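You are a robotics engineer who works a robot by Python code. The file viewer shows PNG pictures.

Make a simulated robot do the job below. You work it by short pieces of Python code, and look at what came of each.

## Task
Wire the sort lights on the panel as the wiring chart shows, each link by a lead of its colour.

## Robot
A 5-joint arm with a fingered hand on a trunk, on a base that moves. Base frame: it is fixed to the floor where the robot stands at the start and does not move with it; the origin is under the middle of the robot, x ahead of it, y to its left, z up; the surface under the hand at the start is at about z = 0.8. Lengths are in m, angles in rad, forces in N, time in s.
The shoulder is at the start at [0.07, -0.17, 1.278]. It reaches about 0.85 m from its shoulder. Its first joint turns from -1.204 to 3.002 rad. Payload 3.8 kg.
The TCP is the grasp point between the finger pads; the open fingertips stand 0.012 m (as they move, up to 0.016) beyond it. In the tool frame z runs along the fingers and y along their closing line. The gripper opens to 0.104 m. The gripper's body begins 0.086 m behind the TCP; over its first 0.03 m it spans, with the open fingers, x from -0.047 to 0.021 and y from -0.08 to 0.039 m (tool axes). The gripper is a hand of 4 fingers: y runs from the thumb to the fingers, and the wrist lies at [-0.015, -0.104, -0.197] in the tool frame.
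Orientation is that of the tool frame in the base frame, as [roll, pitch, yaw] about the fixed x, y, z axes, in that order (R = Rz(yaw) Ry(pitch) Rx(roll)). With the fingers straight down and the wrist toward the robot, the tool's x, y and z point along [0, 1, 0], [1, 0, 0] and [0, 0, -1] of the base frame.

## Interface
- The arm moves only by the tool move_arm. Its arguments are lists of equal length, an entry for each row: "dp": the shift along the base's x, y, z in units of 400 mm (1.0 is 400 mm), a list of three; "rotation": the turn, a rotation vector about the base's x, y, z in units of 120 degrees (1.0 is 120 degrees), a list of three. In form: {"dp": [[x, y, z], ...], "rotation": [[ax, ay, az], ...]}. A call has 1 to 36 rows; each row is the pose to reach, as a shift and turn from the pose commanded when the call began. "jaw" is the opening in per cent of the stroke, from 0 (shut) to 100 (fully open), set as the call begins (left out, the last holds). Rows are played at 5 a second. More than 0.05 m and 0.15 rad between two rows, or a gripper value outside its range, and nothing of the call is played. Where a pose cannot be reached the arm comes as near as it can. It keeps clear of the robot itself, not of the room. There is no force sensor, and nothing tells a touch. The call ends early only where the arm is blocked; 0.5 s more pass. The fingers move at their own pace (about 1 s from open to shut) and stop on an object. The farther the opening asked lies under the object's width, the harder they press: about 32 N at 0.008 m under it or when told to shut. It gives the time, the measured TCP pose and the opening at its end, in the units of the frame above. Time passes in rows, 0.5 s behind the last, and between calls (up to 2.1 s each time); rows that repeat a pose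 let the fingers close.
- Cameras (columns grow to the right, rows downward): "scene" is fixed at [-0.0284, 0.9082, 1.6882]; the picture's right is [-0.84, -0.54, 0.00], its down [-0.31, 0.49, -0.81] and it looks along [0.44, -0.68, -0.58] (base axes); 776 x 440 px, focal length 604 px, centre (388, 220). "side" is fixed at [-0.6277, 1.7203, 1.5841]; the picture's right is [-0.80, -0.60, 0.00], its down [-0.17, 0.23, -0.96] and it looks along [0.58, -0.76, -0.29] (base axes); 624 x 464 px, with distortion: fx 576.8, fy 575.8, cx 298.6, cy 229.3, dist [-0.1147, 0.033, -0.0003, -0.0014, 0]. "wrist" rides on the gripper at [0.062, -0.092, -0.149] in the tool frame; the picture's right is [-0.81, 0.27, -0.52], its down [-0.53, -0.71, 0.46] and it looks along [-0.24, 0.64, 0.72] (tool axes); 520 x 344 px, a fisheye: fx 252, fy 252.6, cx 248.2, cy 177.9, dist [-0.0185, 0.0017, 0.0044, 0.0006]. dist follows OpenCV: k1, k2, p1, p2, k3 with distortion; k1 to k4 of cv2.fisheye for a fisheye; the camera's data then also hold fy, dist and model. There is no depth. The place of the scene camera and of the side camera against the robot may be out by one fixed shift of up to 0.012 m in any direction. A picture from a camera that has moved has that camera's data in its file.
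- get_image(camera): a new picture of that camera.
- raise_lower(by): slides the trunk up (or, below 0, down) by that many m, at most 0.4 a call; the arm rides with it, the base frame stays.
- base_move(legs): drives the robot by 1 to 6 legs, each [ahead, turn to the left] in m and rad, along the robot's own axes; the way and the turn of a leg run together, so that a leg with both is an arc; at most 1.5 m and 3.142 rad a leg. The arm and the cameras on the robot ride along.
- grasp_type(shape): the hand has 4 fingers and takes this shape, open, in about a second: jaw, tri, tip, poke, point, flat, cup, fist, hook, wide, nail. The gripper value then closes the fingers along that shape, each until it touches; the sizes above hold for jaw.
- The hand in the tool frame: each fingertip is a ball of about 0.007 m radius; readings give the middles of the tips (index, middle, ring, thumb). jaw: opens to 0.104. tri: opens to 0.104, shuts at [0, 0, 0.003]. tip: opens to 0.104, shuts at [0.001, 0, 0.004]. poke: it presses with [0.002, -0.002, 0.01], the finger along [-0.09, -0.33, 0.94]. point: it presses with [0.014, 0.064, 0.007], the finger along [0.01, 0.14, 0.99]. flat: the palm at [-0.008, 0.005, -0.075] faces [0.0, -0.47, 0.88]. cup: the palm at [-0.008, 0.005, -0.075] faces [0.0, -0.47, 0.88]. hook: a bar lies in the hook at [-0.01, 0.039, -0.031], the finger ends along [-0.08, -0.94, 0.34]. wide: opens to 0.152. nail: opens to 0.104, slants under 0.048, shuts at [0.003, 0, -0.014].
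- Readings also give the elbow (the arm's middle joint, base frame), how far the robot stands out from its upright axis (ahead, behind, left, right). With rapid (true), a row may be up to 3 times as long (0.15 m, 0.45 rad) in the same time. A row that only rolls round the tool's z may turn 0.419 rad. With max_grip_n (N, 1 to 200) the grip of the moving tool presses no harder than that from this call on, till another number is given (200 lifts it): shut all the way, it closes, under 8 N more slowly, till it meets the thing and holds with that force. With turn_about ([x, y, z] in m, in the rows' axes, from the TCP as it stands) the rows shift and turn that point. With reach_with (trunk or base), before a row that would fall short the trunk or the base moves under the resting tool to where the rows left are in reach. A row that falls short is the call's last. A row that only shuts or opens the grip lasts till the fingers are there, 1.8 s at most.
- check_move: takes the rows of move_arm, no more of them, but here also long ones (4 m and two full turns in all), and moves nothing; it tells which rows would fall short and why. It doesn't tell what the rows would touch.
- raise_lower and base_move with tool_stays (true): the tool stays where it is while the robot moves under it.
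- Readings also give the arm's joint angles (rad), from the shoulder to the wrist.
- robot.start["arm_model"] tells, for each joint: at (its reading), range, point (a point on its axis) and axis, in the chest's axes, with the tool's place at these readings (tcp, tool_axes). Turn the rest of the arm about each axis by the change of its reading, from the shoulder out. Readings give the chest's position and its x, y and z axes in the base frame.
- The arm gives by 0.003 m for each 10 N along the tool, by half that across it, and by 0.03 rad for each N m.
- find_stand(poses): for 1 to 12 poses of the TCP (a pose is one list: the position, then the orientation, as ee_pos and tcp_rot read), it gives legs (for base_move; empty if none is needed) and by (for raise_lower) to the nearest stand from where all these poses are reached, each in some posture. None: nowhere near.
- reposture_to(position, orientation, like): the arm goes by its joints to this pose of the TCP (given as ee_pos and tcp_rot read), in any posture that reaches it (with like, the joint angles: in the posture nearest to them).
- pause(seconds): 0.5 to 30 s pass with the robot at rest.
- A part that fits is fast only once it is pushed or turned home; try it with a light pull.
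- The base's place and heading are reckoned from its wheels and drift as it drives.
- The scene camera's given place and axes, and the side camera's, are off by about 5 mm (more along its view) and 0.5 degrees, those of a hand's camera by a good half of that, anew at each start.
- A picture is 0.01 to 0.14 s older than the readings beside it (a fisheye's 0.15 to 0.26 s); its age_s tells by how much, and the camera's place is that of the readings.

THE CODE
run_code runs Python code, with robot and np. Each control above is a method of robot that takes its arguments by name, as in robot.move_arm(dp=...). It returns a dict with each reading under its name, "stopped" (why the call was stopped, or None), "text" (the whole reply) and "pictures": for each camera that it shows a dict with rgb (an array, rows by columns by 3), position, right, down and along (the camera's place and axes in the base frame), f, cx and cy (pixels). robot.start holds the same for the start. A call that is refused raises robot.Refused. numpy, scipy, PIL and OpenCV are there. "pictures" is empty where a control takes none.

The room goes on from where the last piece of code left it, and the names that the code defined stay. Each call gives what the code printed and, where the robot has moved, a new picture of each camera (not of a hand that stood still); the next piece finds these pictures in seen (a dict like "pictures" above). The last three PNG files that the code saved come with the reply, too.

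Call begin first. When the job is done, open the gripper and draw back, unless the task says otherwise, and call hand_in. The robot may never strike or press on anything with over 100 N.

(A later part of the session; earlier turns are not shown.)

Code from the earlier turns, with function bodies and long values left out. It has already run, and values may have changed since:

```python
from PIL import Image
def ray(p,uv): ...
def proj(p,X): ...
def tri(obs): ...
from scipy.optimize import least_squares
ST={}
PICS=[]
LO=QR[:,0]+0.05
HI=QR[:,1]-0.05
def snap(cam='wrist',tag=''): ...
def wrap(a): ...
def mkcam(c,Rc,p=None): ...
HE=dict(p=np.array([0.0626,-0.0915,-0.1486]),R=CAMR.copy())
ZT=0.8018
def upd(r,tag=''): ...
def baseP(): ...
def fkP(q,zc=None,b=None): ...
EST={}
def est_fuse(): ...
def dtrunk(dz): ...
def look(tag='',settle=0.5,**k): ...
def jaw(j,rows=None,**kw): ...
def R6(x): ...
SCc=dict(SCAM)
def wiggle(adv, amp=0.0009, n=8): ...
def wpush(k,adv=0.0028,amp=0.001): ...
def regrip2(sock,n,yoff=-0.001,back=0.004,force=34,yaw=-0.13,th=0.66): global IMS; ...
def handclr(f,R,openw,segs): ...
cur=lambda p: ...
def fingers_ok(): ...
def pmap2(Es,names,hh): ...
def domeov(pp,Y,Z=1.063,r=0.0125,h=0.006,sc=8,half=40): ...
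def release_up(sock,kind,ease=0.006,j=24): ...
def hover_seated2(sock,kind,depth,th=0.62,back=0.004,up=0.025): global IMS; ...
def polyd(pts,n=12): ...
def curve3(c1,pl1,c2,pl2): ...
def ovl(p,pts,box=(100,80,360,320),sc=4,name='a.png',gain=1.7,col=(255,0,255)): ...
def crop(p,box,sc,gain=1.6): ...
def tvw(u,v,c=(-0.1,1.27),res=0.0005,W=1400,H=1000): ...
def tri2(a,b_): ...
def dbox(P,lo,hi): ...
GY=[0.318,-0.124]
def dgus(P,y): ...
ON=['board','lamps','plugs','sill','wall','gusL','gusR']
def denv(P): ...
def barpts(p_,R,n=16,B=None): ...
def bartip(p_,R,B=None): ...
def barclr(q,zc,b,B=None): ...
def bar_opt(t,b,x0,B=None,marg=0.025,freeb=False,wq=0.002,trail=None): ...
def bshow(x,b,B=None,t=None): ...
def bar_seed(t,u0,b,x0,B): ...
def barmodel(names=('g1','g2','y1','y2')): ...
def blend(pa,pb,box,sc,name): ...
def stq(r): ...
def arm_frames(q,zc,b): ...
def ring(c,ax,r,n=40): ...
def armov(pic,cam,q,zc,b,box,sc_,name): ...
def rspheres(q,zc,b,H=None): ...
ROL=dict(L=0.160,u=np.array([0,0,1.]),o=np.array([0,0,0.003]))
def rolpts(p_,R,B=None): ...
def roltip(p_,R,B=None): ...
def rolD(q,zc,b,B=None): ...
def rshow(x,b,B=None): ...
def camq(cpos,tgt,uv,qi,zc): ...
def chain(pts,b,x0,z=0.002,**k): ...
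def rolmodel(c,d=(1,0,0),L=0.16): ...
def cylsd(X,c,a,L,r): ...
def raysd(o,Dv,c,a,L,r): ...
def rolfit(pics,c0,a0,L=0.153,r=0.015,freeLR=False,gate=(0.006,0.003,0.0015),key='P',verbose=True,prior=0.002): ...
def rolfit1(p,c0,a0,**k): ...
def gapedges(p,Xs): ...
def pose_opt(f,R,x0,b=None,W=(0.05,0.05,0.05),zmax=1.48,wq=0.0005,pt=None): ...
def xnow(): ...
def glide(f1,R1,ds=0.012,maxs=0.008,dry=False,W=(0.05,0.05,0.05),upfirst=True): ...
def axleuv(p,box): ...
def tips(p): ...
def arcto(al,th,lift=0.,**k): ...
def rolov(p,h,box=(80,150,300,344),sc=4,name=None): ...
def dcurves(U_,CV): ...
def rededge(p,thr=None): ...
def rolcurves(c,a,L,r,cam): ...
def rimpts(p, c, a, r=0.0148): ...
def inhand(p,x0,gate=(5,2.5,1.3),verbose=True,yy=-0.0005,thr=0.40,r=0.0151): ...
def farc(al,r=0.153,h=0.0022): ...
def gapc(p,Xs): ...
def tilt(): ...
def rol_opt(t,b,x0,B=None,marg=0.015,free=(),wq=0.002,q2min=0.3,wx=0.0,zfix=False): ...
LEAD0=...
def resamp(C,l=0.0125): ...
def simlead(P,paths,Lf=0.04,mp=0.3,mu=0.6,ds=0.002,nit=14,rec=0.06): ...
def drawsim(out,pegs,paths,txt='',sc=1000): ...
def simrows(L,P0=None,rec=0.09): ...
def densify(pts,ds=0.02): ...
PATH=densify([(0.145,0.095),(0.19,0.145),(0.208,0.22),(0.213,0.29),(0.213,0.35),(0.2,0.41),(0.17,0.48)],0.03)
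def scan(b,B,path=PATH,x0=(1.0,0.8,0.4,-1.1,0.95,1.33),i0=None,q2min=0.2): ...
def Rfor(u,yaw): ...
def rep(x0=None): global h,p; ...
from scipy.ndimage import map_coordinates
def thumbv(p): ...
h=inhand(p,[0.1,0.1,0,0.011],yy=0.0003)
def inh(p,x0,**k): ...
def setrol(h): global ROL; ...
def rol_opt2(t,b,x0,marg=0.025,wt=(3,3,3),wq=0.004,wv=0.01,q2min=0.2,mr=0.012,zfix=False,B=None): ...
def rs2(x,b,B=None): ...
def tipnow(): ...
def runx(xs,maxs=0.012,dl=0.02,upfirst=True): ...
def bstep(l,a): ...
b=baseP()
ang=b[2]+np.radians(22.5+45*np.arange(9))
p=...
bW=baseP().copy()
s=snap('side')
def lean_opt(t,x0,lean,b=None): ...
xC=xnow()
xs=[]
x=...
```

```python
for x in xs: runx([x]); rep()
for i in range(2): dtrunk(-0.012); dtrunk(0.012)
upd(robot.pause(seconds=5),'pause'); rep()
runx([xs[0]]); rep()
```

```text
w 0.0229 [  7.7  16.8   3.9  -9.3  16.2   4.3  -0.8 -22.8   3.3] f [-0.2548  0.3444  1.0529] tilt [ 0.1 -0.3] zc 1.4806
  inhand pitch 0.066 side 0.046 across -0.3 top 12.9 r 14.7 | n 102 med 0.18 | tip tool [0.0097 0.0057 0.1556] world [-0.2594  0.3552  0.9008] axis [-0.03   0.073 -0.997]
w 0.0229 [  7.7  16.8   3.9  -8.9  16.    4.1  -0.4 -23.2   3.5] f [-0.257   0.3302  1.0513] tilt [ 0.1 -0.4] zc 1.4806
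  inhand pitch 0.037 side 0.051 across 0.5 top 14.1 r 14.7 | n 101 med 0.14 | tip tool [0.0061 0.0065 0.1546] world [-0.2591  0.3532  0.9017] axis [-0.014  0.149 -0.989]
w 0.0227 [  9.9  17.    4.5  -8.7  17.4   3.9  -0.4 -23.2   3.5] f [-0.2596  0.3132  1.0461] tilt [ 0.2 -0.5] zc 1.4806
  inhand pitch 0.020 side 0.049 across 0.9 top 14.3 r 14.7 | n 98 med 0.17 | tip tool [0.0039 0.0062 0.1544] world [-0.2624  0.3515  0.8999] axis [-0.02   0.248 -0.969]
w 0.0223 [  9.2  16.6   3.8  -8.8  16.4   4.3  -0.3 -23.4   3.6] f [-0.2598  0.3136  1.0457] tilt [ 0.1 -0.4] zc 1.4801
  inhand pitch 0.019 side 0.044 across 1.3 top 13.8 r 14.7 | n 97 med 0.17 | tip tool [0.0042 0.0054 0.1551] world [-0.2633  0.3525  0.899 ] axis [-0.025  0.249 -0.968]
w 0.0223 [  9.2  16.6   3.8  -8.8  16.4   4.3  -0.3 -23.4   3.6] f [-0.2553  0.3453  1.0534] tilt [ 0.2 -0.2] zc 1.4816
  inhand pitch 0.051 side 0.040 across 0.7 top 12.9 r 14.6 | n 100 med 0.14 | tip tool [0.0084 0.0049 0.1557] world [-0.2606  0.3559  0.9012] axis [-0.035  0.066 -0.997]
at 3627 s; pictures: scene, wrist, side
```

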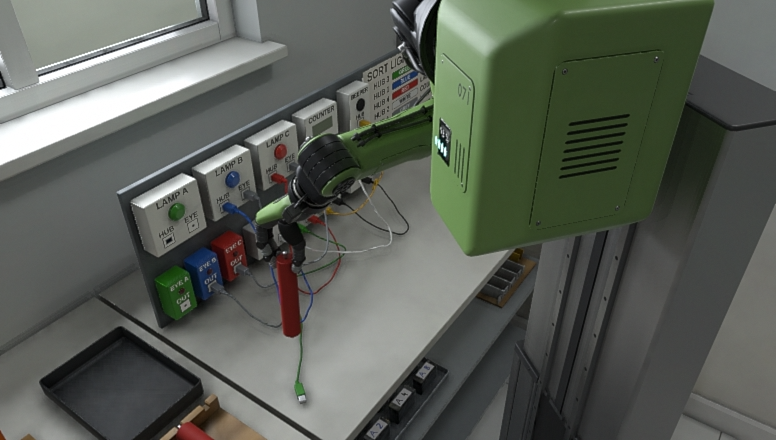

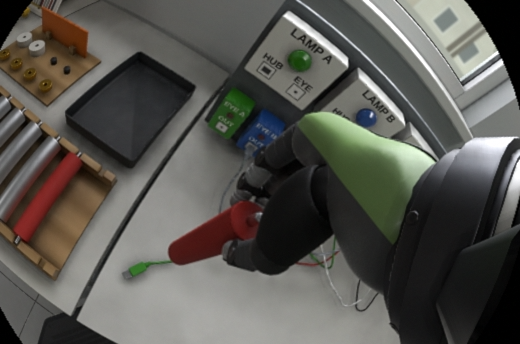

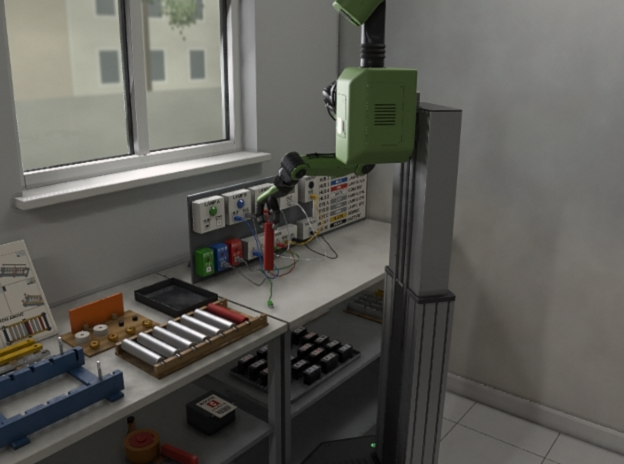

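```python
ROL.update(p0=0.08,s0=0.045,o=np.array([0.0002,-0.0012,0.0035]),L=0.153,k=0.22)
def roldir(R,B=None):
    B=B or ROL
    if 'k' not in B: return B['u']
    g=-R[2]; a=np.array([B['p0']+B['k']*(g[0]-B['p0']),B['s0']+0.03*(g[1]-B['s0']),0]); a[2]=np.sqrt(1-a[0]**2-a[1]**2); return a
def roltip(p_,R,B=None):
    B=B or ROL; return p_+R@(B['o']+B['L']*roldir(R,B))
def rolpts(p_,R,B=None):
    B=B or ROL; s_=np.r_[np.linspace(0,B['L']-0.026,9),B['L']-0.004]; return p_+(B['o']+s_[:,None]*roldir(R,B))@R.T,np.r_[np.full(9,0.0155),0.004]
def rol_opt2(t,b,x0,marg=0.025,wt=(3,3,3),wq=0.004,wv=0.01,q2min=0.2,mr=0.012,zfix=False,B=None,zmax=1.48):
    B=B or ROL
    def F(x):
        D,Db,nm,p_,R=rolD(x[:5],x0[5] if zfix else x[5],b,B)
        return np.r_[np.array(wt)*(roltip(p_,R,B)-t),np.minimum(D.min(0)-marg,0),np.minimum(Db.min(0)-mr,0),wq*(x-x0),wv*(R@roldir(R,B))[:2]]
    lo=np.r_[LO,1.05];hi=np.r_[HI,zmax]; lo[2]=q2min
    x=least_squares(F,np.clip(x0,lo+1e-4,hi-1e-4),bounds=(lo,hi),max_nfev=60).x
    if zfix: x[5]=x0[5]
    return x
def rs2(x,b,B=None):
    B=B or ROL; D,Db,nm,p_,R=rolD(x[:5],x[5],b,B); o=np.argsort(D.min(1))[:2]; k=Db.min(1).argmin()
    return 'q %s zc %.3f tip %s ax %s | %s | rol-%s %.0f'%(x[:5].round(2),x[5],roltip(p_,R,B).round(3),(R@roldir(R,B))[:2].round(2),' '.join('%s-%s %.0f'%(nm[D[i].argmin()],ON[i],D[i].min()*1000) for i in o),ON[k],Db.min()*1000)
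bW=baseP(); print(' '.join('%3d'%(y*100) for y in PATH[:,1]))
for q2 in (0.2,0.12): o,xs=scan(bW,ROL,q2min=q2); print(' '.join('%3d'%v for v in o))
for x in xs[5:12]: print(rs2(x,bW))
x=xnow(); XS=[]; print()
for t in densify([tipnow(),(-0.22,0.47,0.95),(-0.17,0.58,1.03),(-0.1,0.62,1.13),(-0.03,0.6,1.19),(0.06,0.47,1.19),(0.11,0.33,1.19),(0.118,0.12,1.19)],0.05)[1:]:
    x=rol_opt2(t,bW,x,wt=(0.3,0.3,1),wv=0.08,wq=0.003); x[5]=1.48; x=rol_opt2(t,bW,x,wt=(0.3,0.3,1),wv=0.08,wq=0.003,zfix=True); XS.append(x); print(rs2(x,bW))
```

```text
9  11  13  16  19  22  25  28  31  34  36  39  42  45  48
 13  12  10  10  10  11  11  10   9   7   7   7   8  10  19
 18  17  15  14  14  13  12  11   9   8   7   7  10  12  19
q [ 1.05  0.92  0.12 -0.96  1.07] zc 1.318 tip [0.208 0.223 0.803] ax [0.09 0.14] | fore-board 15 cam-sill 15 | rol-wall 34
q [ 1.06  0.89  0.12 -0.96  1.11] zc 1.322 tip [0.21  0.252 0.803] ax [0.1  0.16] | cam-sill 13 fore-board 15 | rol-wall 32
q [ 1.08  0.86  0.12 -0.97  1.16] zc 1.321 tip [0.212 0.281 0.803] ax [0.1 0.2] | cam-sill 11 fore-board 14 | rol-gusL 26
q [ 1.1   0.84  0.12 -0.98  1.2 ] zc 1.318 tip [0.213 0.311 0.803] ax [0.11 0.23] | cam-sill 10 fore-board 14 | rol-gusL 8
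q [ 1.13  0.82  0.12 -1.01  1.23] zc 1.310 tip [0.213 0.34  0.803] ax [0.1  0.26] | cam-sill 9 fore-board 14 | rol-gusL 8
q [ 1.15  0.79  0.12 -1.02  1.22] zc 1.306 tip [0.208 0.369 0.803] ax [0.09 0.29] | cam-sill 8 fore-board 14 | rol-gusL 26
q [ 1.16  0.75  0.12 -1.    1.17] zc 1.308 tip [0.202 0.398 0.803] ax [0.06 0.29] | cam-sill 8 fore-board 13 | rol-wall 39

q [-0.4   0.54  2.45 -1.63  0.84] zc 1.480 tip [-0.245  0.4    0.92 ] ax [-0.  0.] | ring2-plugs 159 ring2-lamps 188 | rol-plugs 169
q [-0.21  0.43  2.41 -1.72  0.65] zc 1.480 tip [-0.23   0.442  0.938] ax [-0.  0.] | ring2-lamps 176 ring-plugs 184 | rol-plugs 184
q [-0.04  0.35  2.35 -1.8   0.5 ] zc 1.480 tip [-0.214  0.482  0.959] ax [-0.  0.] | ring2-lamps 174 ring2-board 205 | rol-plugs 205
q [ 0.13  0.29  2.28 -1.87  0.38] zc 1.480 tip [-0.198  0.519  0.986] ax [-0.  0.] | ring2-lamps 185 ring2-board 208 | rol-lamps 206
q [ 0.28  0.24  2.19 -1.91  0.27] zc 1.480 tip [-0.181  0.556  1.012] ax [-0.  0.] | ring-lamps 205 ring2-board 222 | rol-lamps 211
q [ 0.43  0.21  2.09 -1.95  0.2 ] zc 1.480 tip [-0.161  0.585  1.043] ax [-0.  0.] | ring-lamps 226 ring-board 237 | rol-lamps 215
q [ 0.56  0.21  2.   -1.96  0.13] zc 1.480 tip [-0.129  0.608  1.079] ax [0.04 0.01] | elbow-plugs 244 ftip-lamps 246 | rol-lamps 213
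q [ 0.71  0.22  1.86 -1.96  0.09] zc 1.480 tip [-0.096  0.629  1.116] ax [0.04 0.  ] | dip-sill 252 elbow-lamps 259 | rol-lamps 217
q [ 0.86  0.26  1.7  -1.96  0.09] zc 1.480 tip [-0.059  0.629  1.149] ax [ 0.03 -0.01] | ftip-sill 230 elbow-lamps 254 | rol-lamps 211
q [ 0.98  0.32  1.54 -1.96  0.11] zc 1.480 tip [-0.023  0.617  1.18 ] ax [ 0.01 -0.02] | ftip-sill 216 ring2-wall 223 | rol-sill 177
q [ 1.01  0.4   1.48 -1.96  0.17] zc 1.480 tip [0.006 0.583 1.189] ax [ 0.   -0.03] | ring2-wall 192 ftip-sill 199 | rol-sill 148
q [ 1.01  0.48  1.45 -1.96  0.25] zc 1.480 tip [0.033 0.541 1.189] ax [-0.   -0.03] | ring2-wall 166 ftip-sill 182 | rol-sill 122
q [ 1.    0.57  1.41 -1.96  0.35] zc 1.480 tip [0.057 0.498 1.19 ] ax [-0.01 -0.03] | pip-wall 143 ftip-sill 169 | rol-board 91
q [ 0.99  0.66  1.37 -1.96  0.44] zc 1.480 tip [0.077 0.454 1.19 ] ax [-0.01 -0.02] | pip-wall 122 ftip-sill 159 | rol-board 71
q [ 0.99  0.74  1.31 -1.96  0.52] zc 1.480 tip [0.094 0.408 1.19 ] ax [-0.01 -0.02] | pip-wall 103 ftip-sill 153 | rol-sill 63
q [ 0.98  0.82  1.26 -1.96  0.61] zc 1.480 tip [0.108 0.361 1.19 ] ax [-0.02 -0.02] | pip-wall 89 ftip-sill 149 | rol-sill 51
q [ 0.98  0.9   1.19 -1.96  0.7 ] zc 1.480 tip [0.117 0.314 1.19 ] ax [-0.02 -0.01] | pip-wall 80 ftip-sill 147 | rol-sill 42
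q [ 0.97  0.97  1.12 -1.96  0.77] zc 1.480 tip [0.121 0.265 1.19 ] ax [-0.02 -0.01] | pip-wall 77 ftip-sill 147 | rol-sill 38
q [ 0.97  1.04  1.05 -1.96  0.86] zc 1.480 tip [0.122 0.216 1.19 ] ax [-0.02 -0.01] | pip-wall 79 ftip-sill 147 | rol-sill 38
q [ 0.96  1.11  0.97 -1.96  0.96] zc 1.480 tip [0.121 0.168 1.19 ] ax [-0.02 -0.  ] | pip-wall 87 ftip-sill 148 | rol-sill 39
q [ 0.96  1.17  0.89 -1.95  1.06] zc 1.480 tip [0.118 0.12  1.19 ] ax [-0. -0.] | cam-wall 76 ftip-sill 149 | rol-sill 42
at 3627 s; pictures: none, as the robot has not moved
```

```python
def envpts():
    P=[]
    for y in np.arange(-0.3,0.43,0.01): P+=[(0.04,y,1.128),(0.052,y,1.128),(0.052,y,ZT)]
    for y in np.arange(-0.13,0.7,0.01): P+=[(0.168,y,1.188),(0.168,y,1.164),(0.239,y,ZT)]
    for gy in GY:
        for t in np.linspace(0,1,20):
            for s_ in (-0.006,0.006): P.append((0.2-0.148*t,gy+s_,ZT+0.245*t))
    return np.array(P)
def nolook():
    upd(robot.pause(seconds=0.5),'pause'); p=snap(); est_fuse(); p['tp'],p['tR']=EST['tp'].copy(),EST['tR'].copy(); p['P']=mkcam(p['tp']+p['tR']@HE['p'],p['tR']@HE['R']); p['ok']=False; return p
def rep2():
    global p,h
    p=nolook(); print('w %.4f'%ST['r']['grip_width'],'tilt',(tilt()[:2]*1000).round(1),rs2(xnow(),baseP())); h=inh(p,h['x'])
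runx(XS[:9]); rep2(); runx(XS[9:13]); rep2(); HP=[p]; runx(XS[13:17]); rep2(); HP.append(p); runx(XS[17:]); rep2(); HP.append(p)
for q,n_ in zip(HP,'abc'): ovl(q,np.vstack([envpts(),np.c_[LEAD0,np.full(len(LEAD0),ZT+0.004)]]),box=(0,0,400,344),sc=4,name=n_+'.png')
```

```text
w 0.0222 tilt [ 0.4 -0.4] q [ 0.85  0.26  1.7  -1.96  0.09] zc 1.482 tip [-0.059  0.628  1.151] ax [ 0.03 -0.01] | ftip-sill 231 elbow-lamps 255 | rol-lamps 211
  inhand pitch 0.090 side 0.032 across 0.4 top 11.5 r 14.8 | n 104 med 0.16 | tip tool [0.0143 0.0037 0.1567] world [-0.0614  0.6272  1.1492] axis [ 0.021 -0.022 -1.   ]
w 0.0221 tilt [ 0.3 -0.6] q [ 1.    0.57  1.4  -1.95  0.34] zc 1.482 tip [0.058 0.499 1.191] ax [-0.01 -0.03] | pip-wall 142 ftip-sill 170 | rol-board 93
  inhand pitch 0.076 side 0.038 across -0.4 top 10.9 r 15.0 | n 98 med 0.12 | tip tool [0.0113 0.0046 0.1575] world [0.057  0.4954 1.189 ] axis [-0.014 -0.039 -0.999]
w 0.0221 tilt [ 0.3 -0.6] q [ 0.97  0.89  1.2  -1.96  0.71] zc 1.482 tip [0.116 0.314 1.19 ] ax [-0.02 -0.01] | pip-wall 82 ftip-sill 147 | rol-sill 43
  inhand pitch 0.077 side 0.035 across 0.3 top 14.7 r 15.8 | n 103 med 0.17 | tip tool [0.0119 0.0041 0.1537] world [0.1147 0.3144 1.1921] axis [-0.03  -0.012 -0.999]
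w 0.0219 tilt [ 0.  -0.7] q [ 0.95  1.18  0.88 -1.93  1.05] zc 1.486 tip [0.118 0.117 1.192] ax [-0.   -0.01] | cam-wall 75 ftip-sill 152 | rol-sill 43
  inhand pitch 0.073 side 0.021 across 1.7 top 12.9 r 14.4 | n 117 med 0.18 | tip tool [0.0128 0.0019 0.1555] world [0.1168 0.12   1.1922] axis [-0.021  0.014 -1.   ]
at 3644 s; pictures: scene, wrist, side, a.png, b.png, c.png
```

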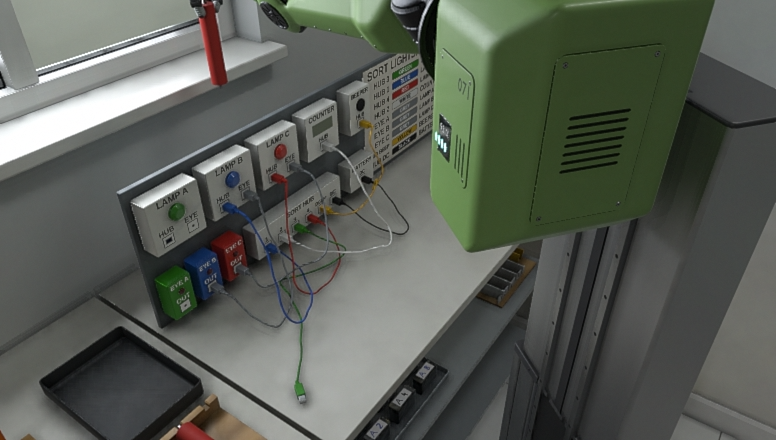

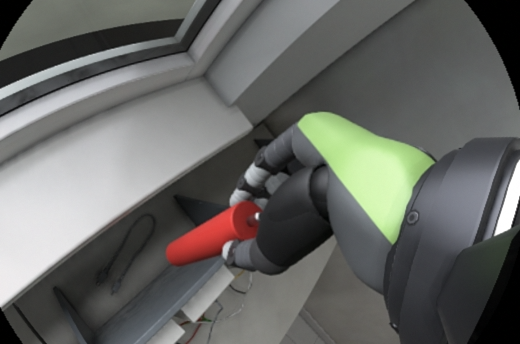

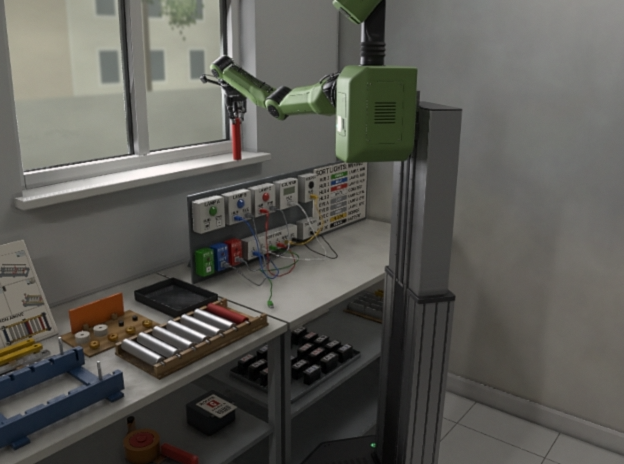

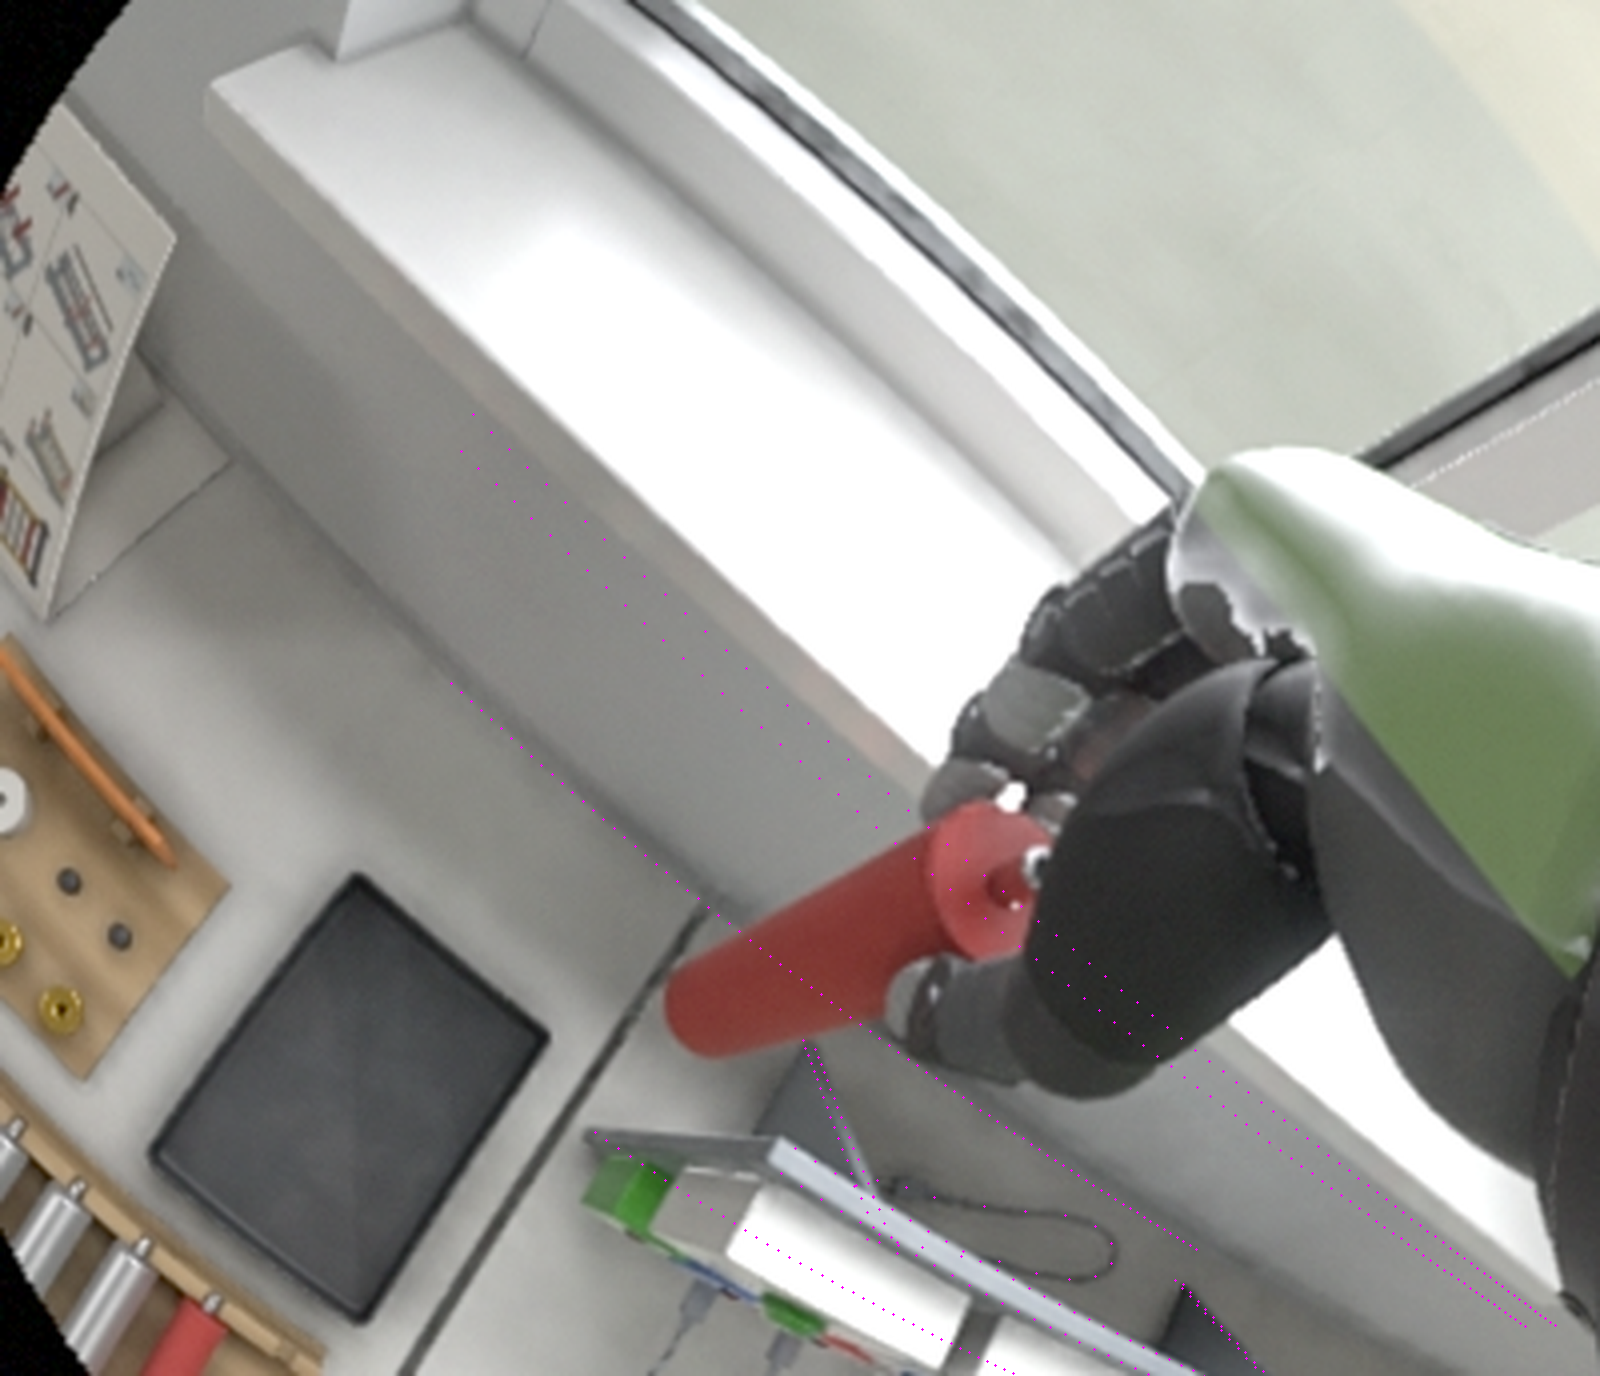

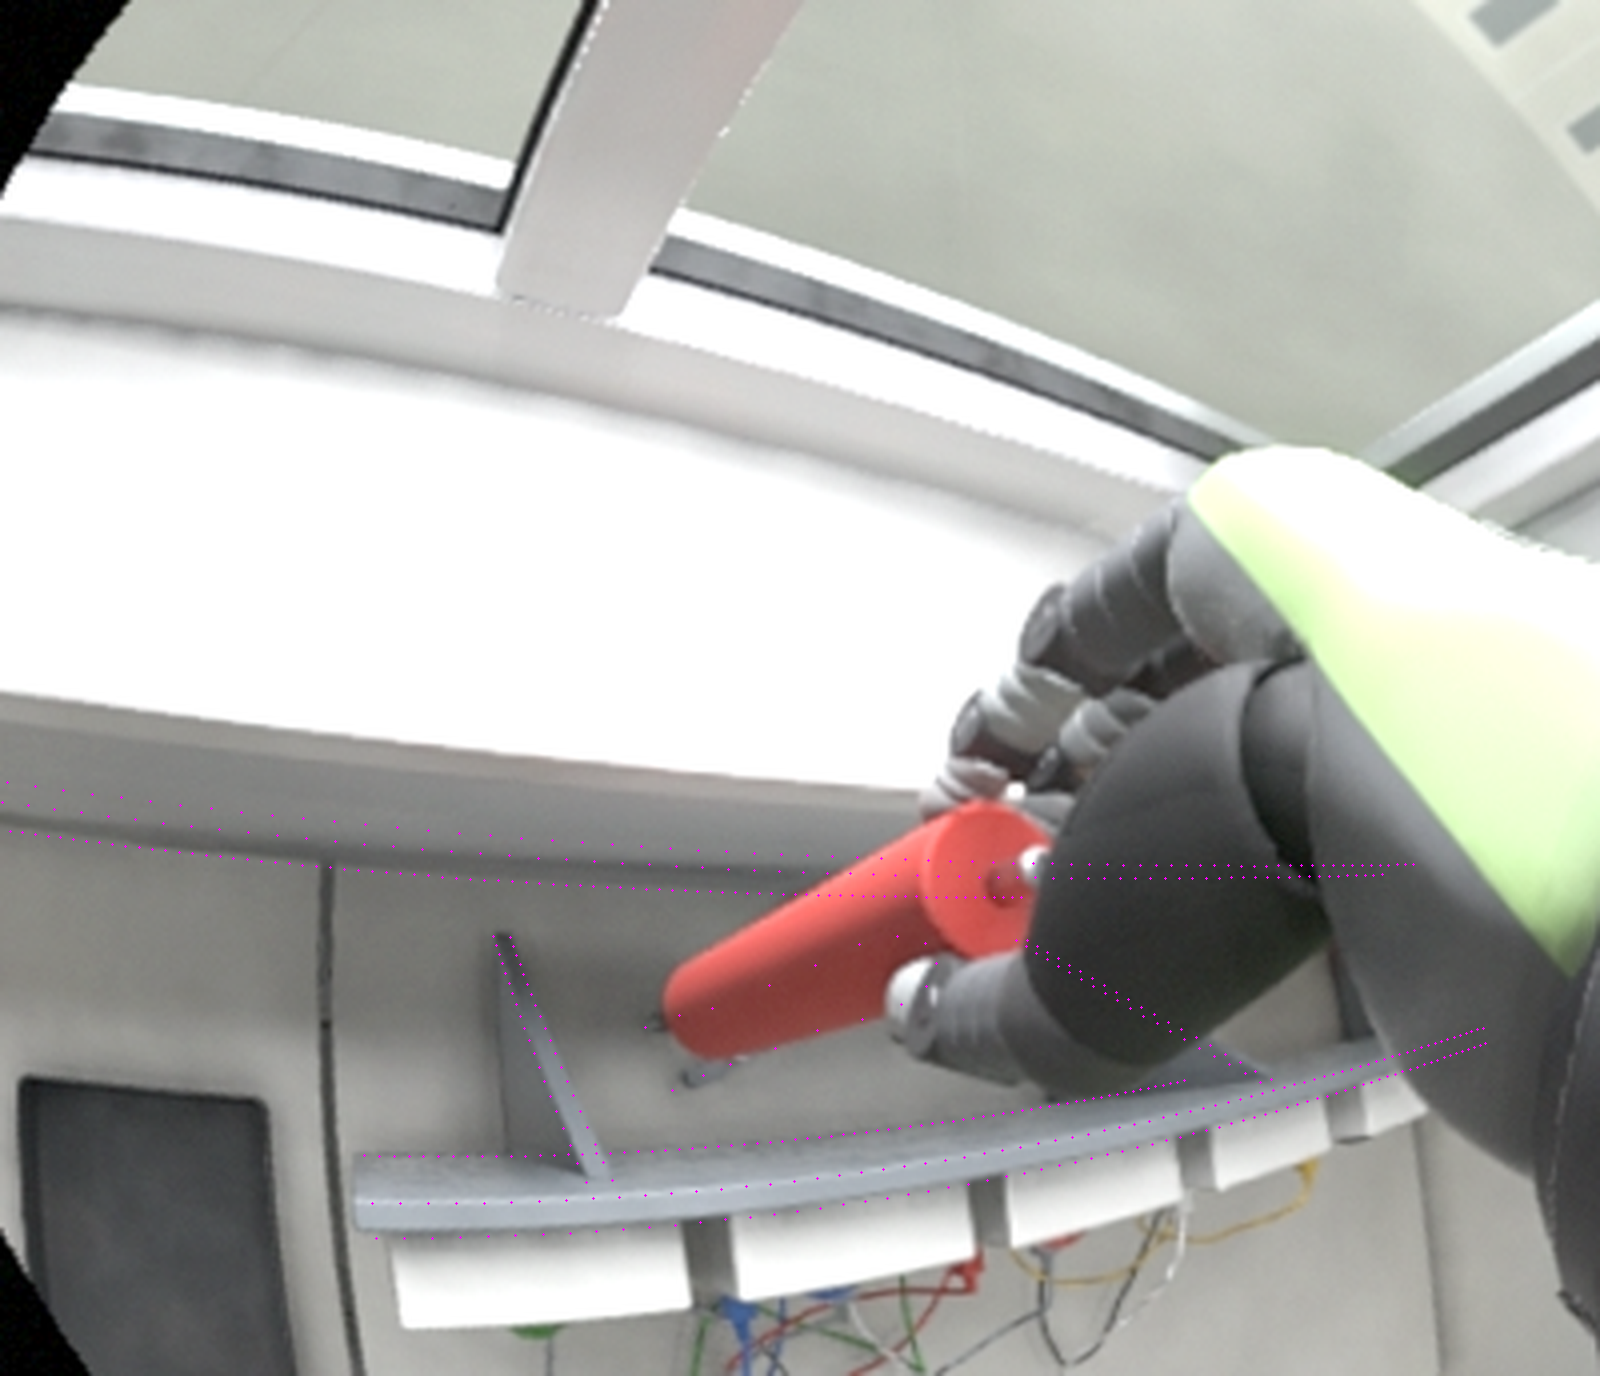

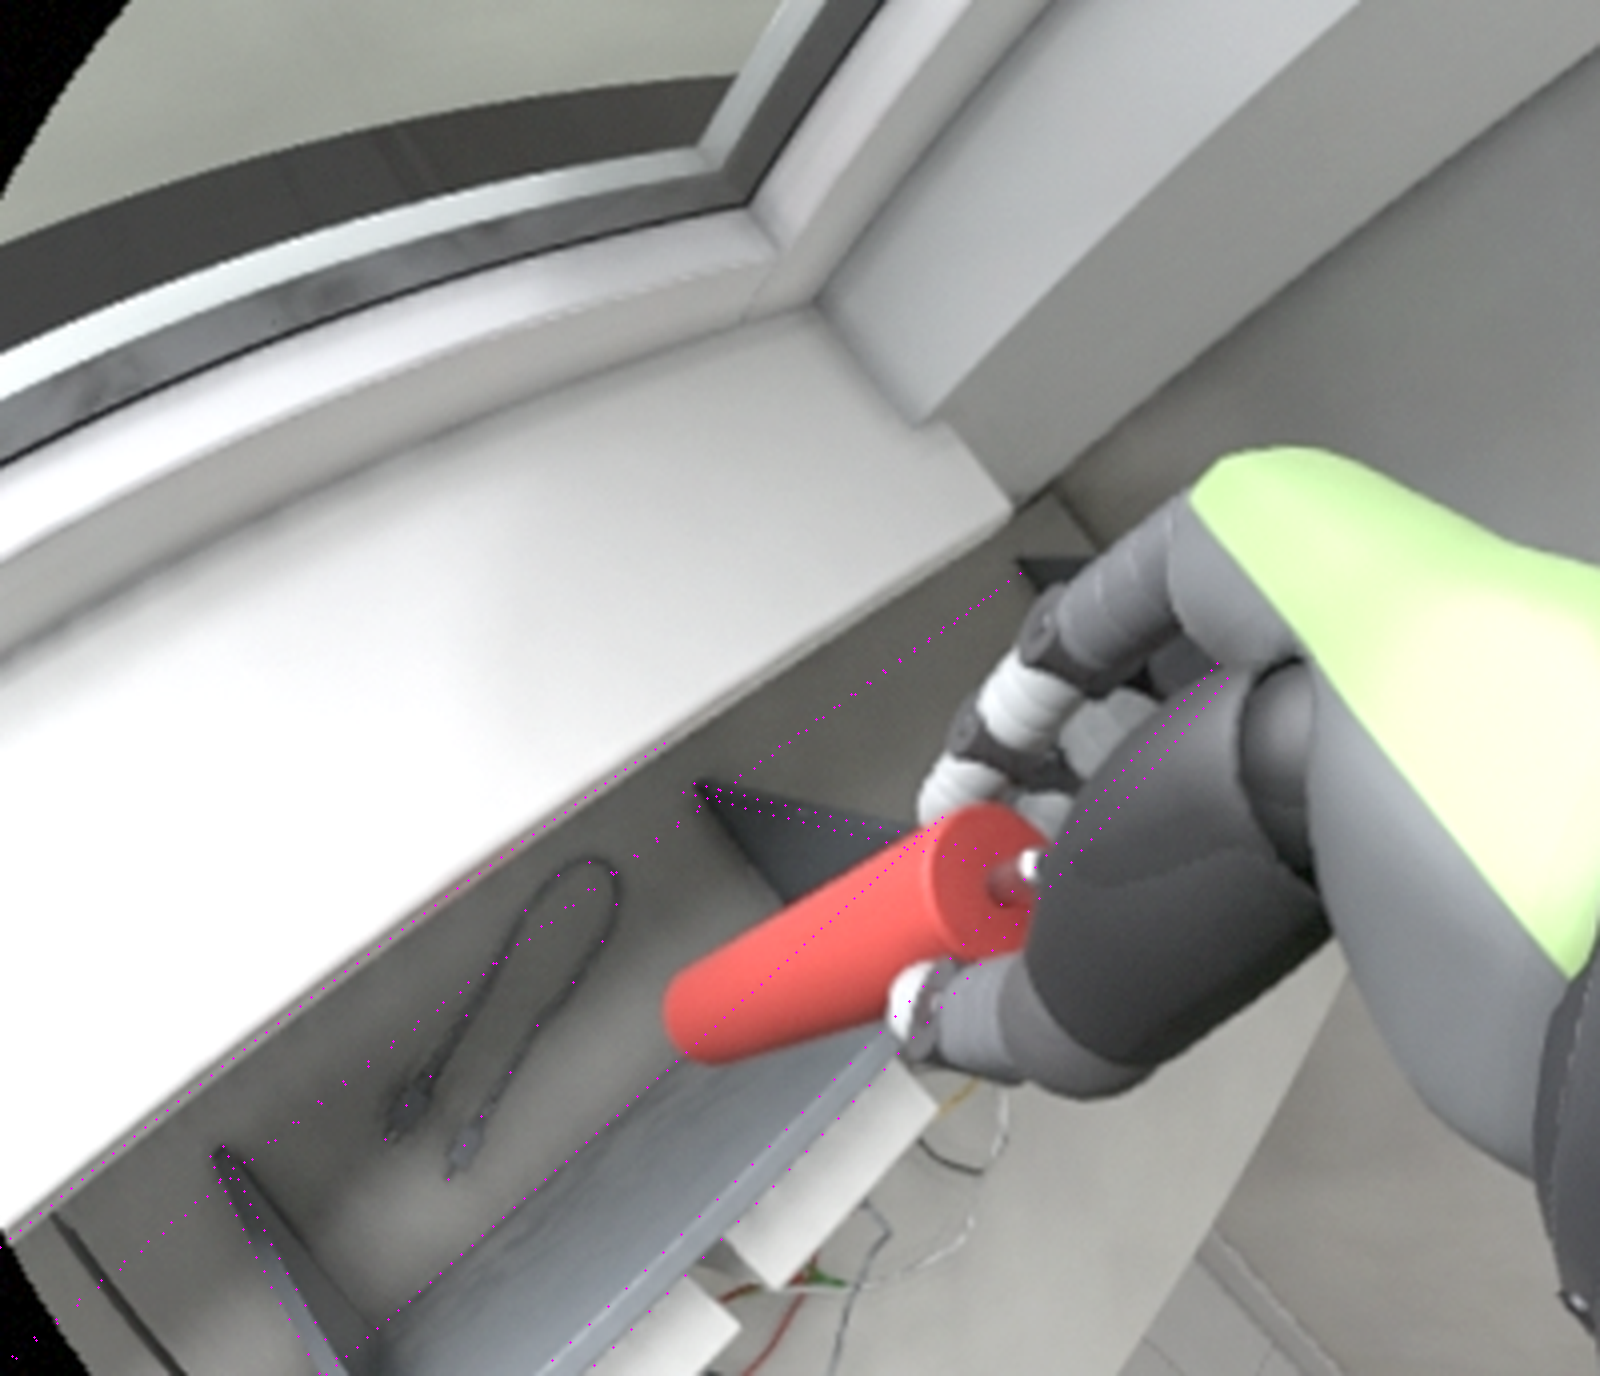

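```python
def fitline(obs,x0):
    R_=[ray(q['P'],(np.array(u)+0.5)/4-0.5) for q,u in obs]
    def F(x): return [((x[0]-o[0])*d[2]-(x[1]-o[2])*d[0])/np.hypot(d[0],d[2]) for o,d in R_]
    o=least_squares(F,x0); return o.x.round(4),(o.fun*1000).round(1)
a_,b_,c_=HP
print([q['P']['position'].round(3) for q in HP])
print('sill top',fitline([(a_,u_) for u_ in ((220,87),(600,478),(900,755),(1400,1160))]+[(b_,u_) for u_ in ((2,692),(400,740),(800,785))]+[(c_,u_) for u_ in ((10,1222),(400,925),(800,645),(1010,510))],[0.2,1.19]))
print('sill low',fitline([(a_,u_) for u_ in ((210,125),(600,515),(870,765),(1400,1185))]+[(b_,u_) for u_ in ((2,722),(400,765),(800,808))]+[(c_,u_) for u_ in ((800,660),(400,940))],[0.2,1.16]))
print('board top front',fitline([(a_,u_) for u_ in ((770,1165),(1000,1290))]+[(b_,u_) for u_ in ((400,1230),(690,1215),(1000,1178))]+[(c_,u_) for u_ in ((720,1232),(900,1058))],[0.04,1.128]))
print('board top rear',fitline([(a_,u_) for u_ in ((785,1137),(1000,1265))]+[(b_,u_) for u_ in ((400,1198),(690,1185),(1000,1150))]+[(c_,u_) for u_ in ((660,1255),(800,1125))],[0.052,1.128]))
print('sill corner',tri([(c_['P'],np.array([1012,510])/4-0.4),(SCc(),np.array([287,45.]))]) if callable(SCc) else tri([(c_['P'],np.array([1012,510])/4-0.4),(SCc,np.array([287,45.]))]))
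```

```text
[array([-0.031,  0.569,  1.494]), array([0.087, 0.423, 1.494]), array([0.155, 0.223, 1.496])]
sill top (array([0.1963, 1.1797]), array([ 3.6, -3.5, -4.8,  2.9,  1.4,  2. , -0. ,  0.5, -1.7, -0.8,  0.3]))
sill low (array([0.1933, 1.1631]), array([ 0.6, -2. , -3.8,  3.9,  0.5,  2.3, -0.3, -0.8, -0.4]))
board top front (array([0.0419, 1.1326]), array([-2.4,  1.7,  1.4,  1.7, -1.6,  1.5, -2.4]))
board top rear (array([0.0532, 1.1341]), array([-1.2,  0.1,  1.3,  1.8, -0.4,  0.5, -2.2]))
sill corner (array([ 0.1963, -0.1654,  1.1784]), [array([ 0.1, -0. ]), array([-0. ,  0.1])])
at 3644 s; pictures: none, as the robot has not moved
```

```python
def denv(P):
    return np.stack([dbox(P,[0.04,-0.6,0],[0.054,0.432,1.133]),dbox(P,[0,-0.24,0.8],[0.04,0.42,1.115]),dbox(P,[-0.09,-0.24,0.8],[0,0.3,1.03]),dbox(P,[0.191,-0.17,1.156],[0.4,0.96,1.184]),0.253-P[:,0],dgus(P,GY[0]),dgus(P,GY[1])])
ROL.update(p0=0.075,s0=0.035)
bW=baseP(); print(' '.join('%3d'%(y*100) for y in PATH[:,1]))
for q2 in (0.3,0.2,0.12): o,xs=scan(bW,ROL,q2min=q2); print(' '.join('%3d'%v for v in o))
x=np.array([1.1,1.05,0.2,-1.1,0.9,1.28]); XP=[]
for t in PATH:
    x=rol_opt2(np.r_[t,ZT+0.001],bW,x,marg=0.022,wq=0.002,wv=0.012,q2min=0.15,mr=0.005); XP.append(x); print(rs2(x,bW))
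print(); x=XP[0]; XD=[]
for z in np.r_[np.arange(0.82,1.17,0.025)]:
    w=min(1,(z-0.8)/0.15); x=rol_opt2([0.145-0.02*w,0.095+0.03*w,z],bW,x,wt=(0.2,0.2,3),mr=0.025,marg=0.03,wv=0.02,wq=0.006,q2min=0.15); XD.append(x); print(rs2(x,bW))
print(xnow())
```

```text
9  11  13  16  19  22  25  28  31  34  36  39  42  45  48
 -3  -4  -6  -5  -4  -3  -3  -4  -5  -6  -6  -5  -4  -3  19
  4   3   1   2   2   1   1   0   0  -1  -1  -1   0   1  19
 10   9   7   6   5   4   4   3   2   1   0   1   2   3  19
q [ 1.1   1.1   0.15 -1.17  0.76] zc 1.259 tip [0.145 0.095 0.805] ax [-0.07  0.06] | fore-board 14 cam-sill 21 | rol-board 77
q [ 1.12  1.07  0.15 -1.11  0.7 ] zc 1.262 tip [0.164 0.117 0.805] ax [-0.05  0.05] | fore-board 13 cam-sill 21 | rol-wall 65
q [ 1.07  1.03  0.15 -1.04  0.8 ] zc 1.283 tip [0.184 0.139 0.805] ax [0.   0.05] | fore-board 12 cam-sill 19 | rol-wall 54
q [ 1.04  0.98  0.15 -1.    0.9 ] zc 1.303 tip [0.194 0.166 0.805] ax [0.04 0.07] | fore-board 12 cam-sill 16 | rol-wall 45
q [ 1.03  0.95  0.15 -0.97  0.97] zc 1.316 tip [0.201 0.194 0.805] ax [0.06 0.09] | fore-board 11 cam-sill 14 | rol-wall 38
q [ 1.02  0.91  0.15 -0.95  1.04] zc 1.325 tip [0.207 0.223 0.805] ax [0.08 0.12] | fore-board 10 cam-sill 12 | rol-wall 33
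q [ 1.02  0.88  0.15 -0.94  1.08] zc 1.333 tip [0.209 0.252 0.805] ax [0.09 0.14] | fore-board 9 cam-sill 11 | rol-wall 31
q [ 1.03  0.85  0.15 -0.93  1.11] zc 1.336 tip [0.211 0.281 0.805] ax [0.09 0.17] | fore-board 9 cam-sill 9 | rol-gusL 26
q [ 1.05  0.82  0.15 -0.93  1.13] zc 1.337 tip [0.211 0.311 0.806] ax [0.09 0.2 ] | fore-board 9 cam-sill 9 | rol-gusL 8
q [ 1.06  0.79  0.15 -0.93  1.15] zc 1.336 tip [0.211 0.34  0.806] ax [0.09 0.22] | cam-sill 8 fore-board 8 | rol-gusL 9
q [ 1.09  0.76  0.15 -0.94  1.12] zc 1.333 tip [0.207 0.369 0.806] ax [0.07 0.24] | fore-board 9 cam-sill 10 | rol-gusL 28
q [ 1.12  0.74  0.15 -0.95  1.08] zc 1.326 tip [0.201 0.398 0.806] ax [0.05 0.25] | fore-board 9 pip-wall 12 | rol-wall 38
q [ 1.16  0.71  0.15 -0.98  1.02] zc 1.315 tip [0.192 0.426 0.806] ax [0.01 0.26] | fore-board 10 pip-wall 13 | rol-wall 46
q [ 1.2   0.69  0.15 -1.02  0.97] zc 1.299 tip [0.18  0.453 0.806] ax [-0.02  0.27] | fore-board 11 pip-wall 16 | rol-wall 53
q [ 1.25  0.66  0.15 -1.04  0.84] zc 1.284 tip [0.169 0.48  0.806] ax [-0.07  0.25] | fore-board 12 pip-wall 18 | rol-wall 58

q [ 1.05  1.04  0.15 -1.1   0.54] zc 1.301 tip [0.136 0.104 0.82 ] ax [-0.14 -0.03] | fore-board 28 cam-sill 29 | rol-board 70
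q [ 0.89  0.97  0.15 -0.99  0.73] zc 1.390 tip [0.135 0.104 0.845] ax [-0.09 -0.07] | palm-sill 28 flange-board 29 | rol-board 68
q [ 0.8   0.94  0.15 -0.97  0.98] zc 1.452 tip [0.13 0.11 0.87] ax [-0.04 -0.05] | flange-board 29 palm-sill 29 | rol-board 61
q [ 0.79  0.94  0.15 -1.04  1.13] zc 1.480 tip [0.12  0.108 0.895] ax [-0.04 -0.02] | cam-sill 28 thumb3-board 30 | rol-board 51
q [ 0.86  0.97  0.15 -1.18  1.35] zc 1.480 tip [0.127 0.118 0.92 ] ax [0.01 0.04] | knuckle-sill 30 thumb-board 41 | rol-board 56
q [ 0.86  0.98  0.24 -1.31  1.38] zc 1.480 tip [0.125 0.123 0.945] ax [0.   0.04] | knuckle-sill 30 ring-board 40 | rol-board 56
q [ 0.86  0.99  0.33 -1.42  1.37] zc 1.480 tip [0.125 0.125 0.97 ] ax [-0.01  0.03] | pip-sill 30 ring-board 49 | rol-board 56
q [ 0.86  1.01  0.41 -1.52  1.37] zc 1.480 tip [0.126 0.125 0.995] ax [-0.01  0.02] | pip-sill 30 cam-wall 47 | rol-sill 49
q [ 0.86  1.03  0.48 -1.6   1.36] zc 1.480 tip [0.126 0.125 1.02 ] ax [-0.01  0.02] | dip-sill 38 cam-wall 45 | rol-sill 48
q [ 0.87  1.05  0.55 -1.68  1.36] zc 1.480 tip [0.125 0.125 1.045] ax [-0.01  0.02] | cam-wall 44 ftip-sill 45 | rol-sill 49
q [ 0.87  1.07  0.62 -1.75  1.35] zc 1.480 tip [0.125 0.125 1.07 ] ax [-0.01  0.01] | cam-wall 45 ftip-sill 57 | rol-sill 50
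q [ 0.88  1.09  0.68 -1.81  1.32] zc 1.480 tip [0.125 0.125 1.095] ax [-0.    0.01] | cam-wall 48 ftip-sill 74 | rol-sill 50
q [ 0.9   1.11  0.74 -1.86  1.29] zc 1.480 tip [0.125 0.125 1.12 ] ax [0.   0.01] | cam-wall 52 ftip-sill 95 | rol-sill 51
q [ 0.91  1.13  0.8  -1.9   1.24] zc 1.480 tip [0.125 0.125 1.145] ax [0.01 0.01] | cam-wall 58 ftip-sill 117 | rol-sill 51
[ 0.951   1.175   0.878  -1.934   1.052   1.4859]
at 3644 s; pictures: none, as the robot has not moved
```

```python
cands=[q for q in PICS if q['cam']=='wrist' and q.get('ok') and len(q.get('O',[]))>=10]
def edgez(q,X_=0.04,Ys=np.arange(0.05,0.41,0.03)):
    g=q['rgb'].astype(float).mean(2); zs=np.arange(1.118,1.146,0.0005); acc=[]
    for y in Ys:
        uv=proj(q['P'],np.c_[np.full_like(zs,X_),np.full_like(zs,y),zs])
        if uv.min()<4 or uv[:,0].max()>400 or uv[:,1].max()>110 and uv[:,0].max()>280: continue
        acc.append(map_coordinates(g,[uv[:,1],uv[:,0]],order=1))
    if len(acc)<3: return None
    return zs,np.mean(acc,0),len(acc)
n=0
for q in cands[::-1]:
    c=q['P']['position']
    if not(1.1<c[2]<1.3): continue
    e=edgez(q)
    if e is None: continue
    zs,v,k=e; d=np.gradient(v); print(c.round(3),k,'rise at %.4f'%zs[d.argmax()],'fall at %.4f'%zs[d.argmin()],v[::4].round().astype(int)); n+=1
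    if n>7: break
q=cands[-1]; ovl(q,[(x_,y,1.128) for y in np.arange(-0.2,0.43,0.01) for x_ in (0.04,0.052)],box=(230,0,400,130),sc=9,name='a.png')
```

```text
[-0.335  0.401  1.214] 6 rise at 1.1245 fall at 1.1280 [ 66  67  66 118 194 140  82  79  79  77  76  75  74  74]
[-0.322  0.354  1.218] 3 rise at 1.1245 fall at 1.1280 [ 60  60  61  96 158 132  87  81  75  72  71  70  69  67]
[-0.321  0.353  1.219] 3 rise at 1.1250 fall at 1.1275 [ 67  67  67 103 172 140  96  90  84  80  78  77  76  75]
[-0.334  0.376  1.216] 5 rise at 1.1245 fall at 1.1280 [ 68  68  69 118 205 150  90  84  80  79  78  77  76  76]
[-0.335  0.402  1.213] 5 rise at 1.1245 fall at 1.1280 [ 63  62  62 110 182 128  78  76  74  73  72  71  70  70]
[-0.295  0.404  1.215] 8 rise at 1.1250 fall at 1.1285 [ 55  57  57  80 129 117  82  78  75  70  69  68  67  66]
[-0.295  0.404  1.215] 8 rise at 1.1250 fall at 1.1285 [ 64  66  66  91 147 134  94  90  86  81  79  77  76  75]
[-0.295  0.404  1.215] 8 rise at 1.1250 fall at 1.1285 [ 63  64  64  91 145 130  92  87  84  79  77  75  74  73]
at 3644 s; pictures: a.png
```

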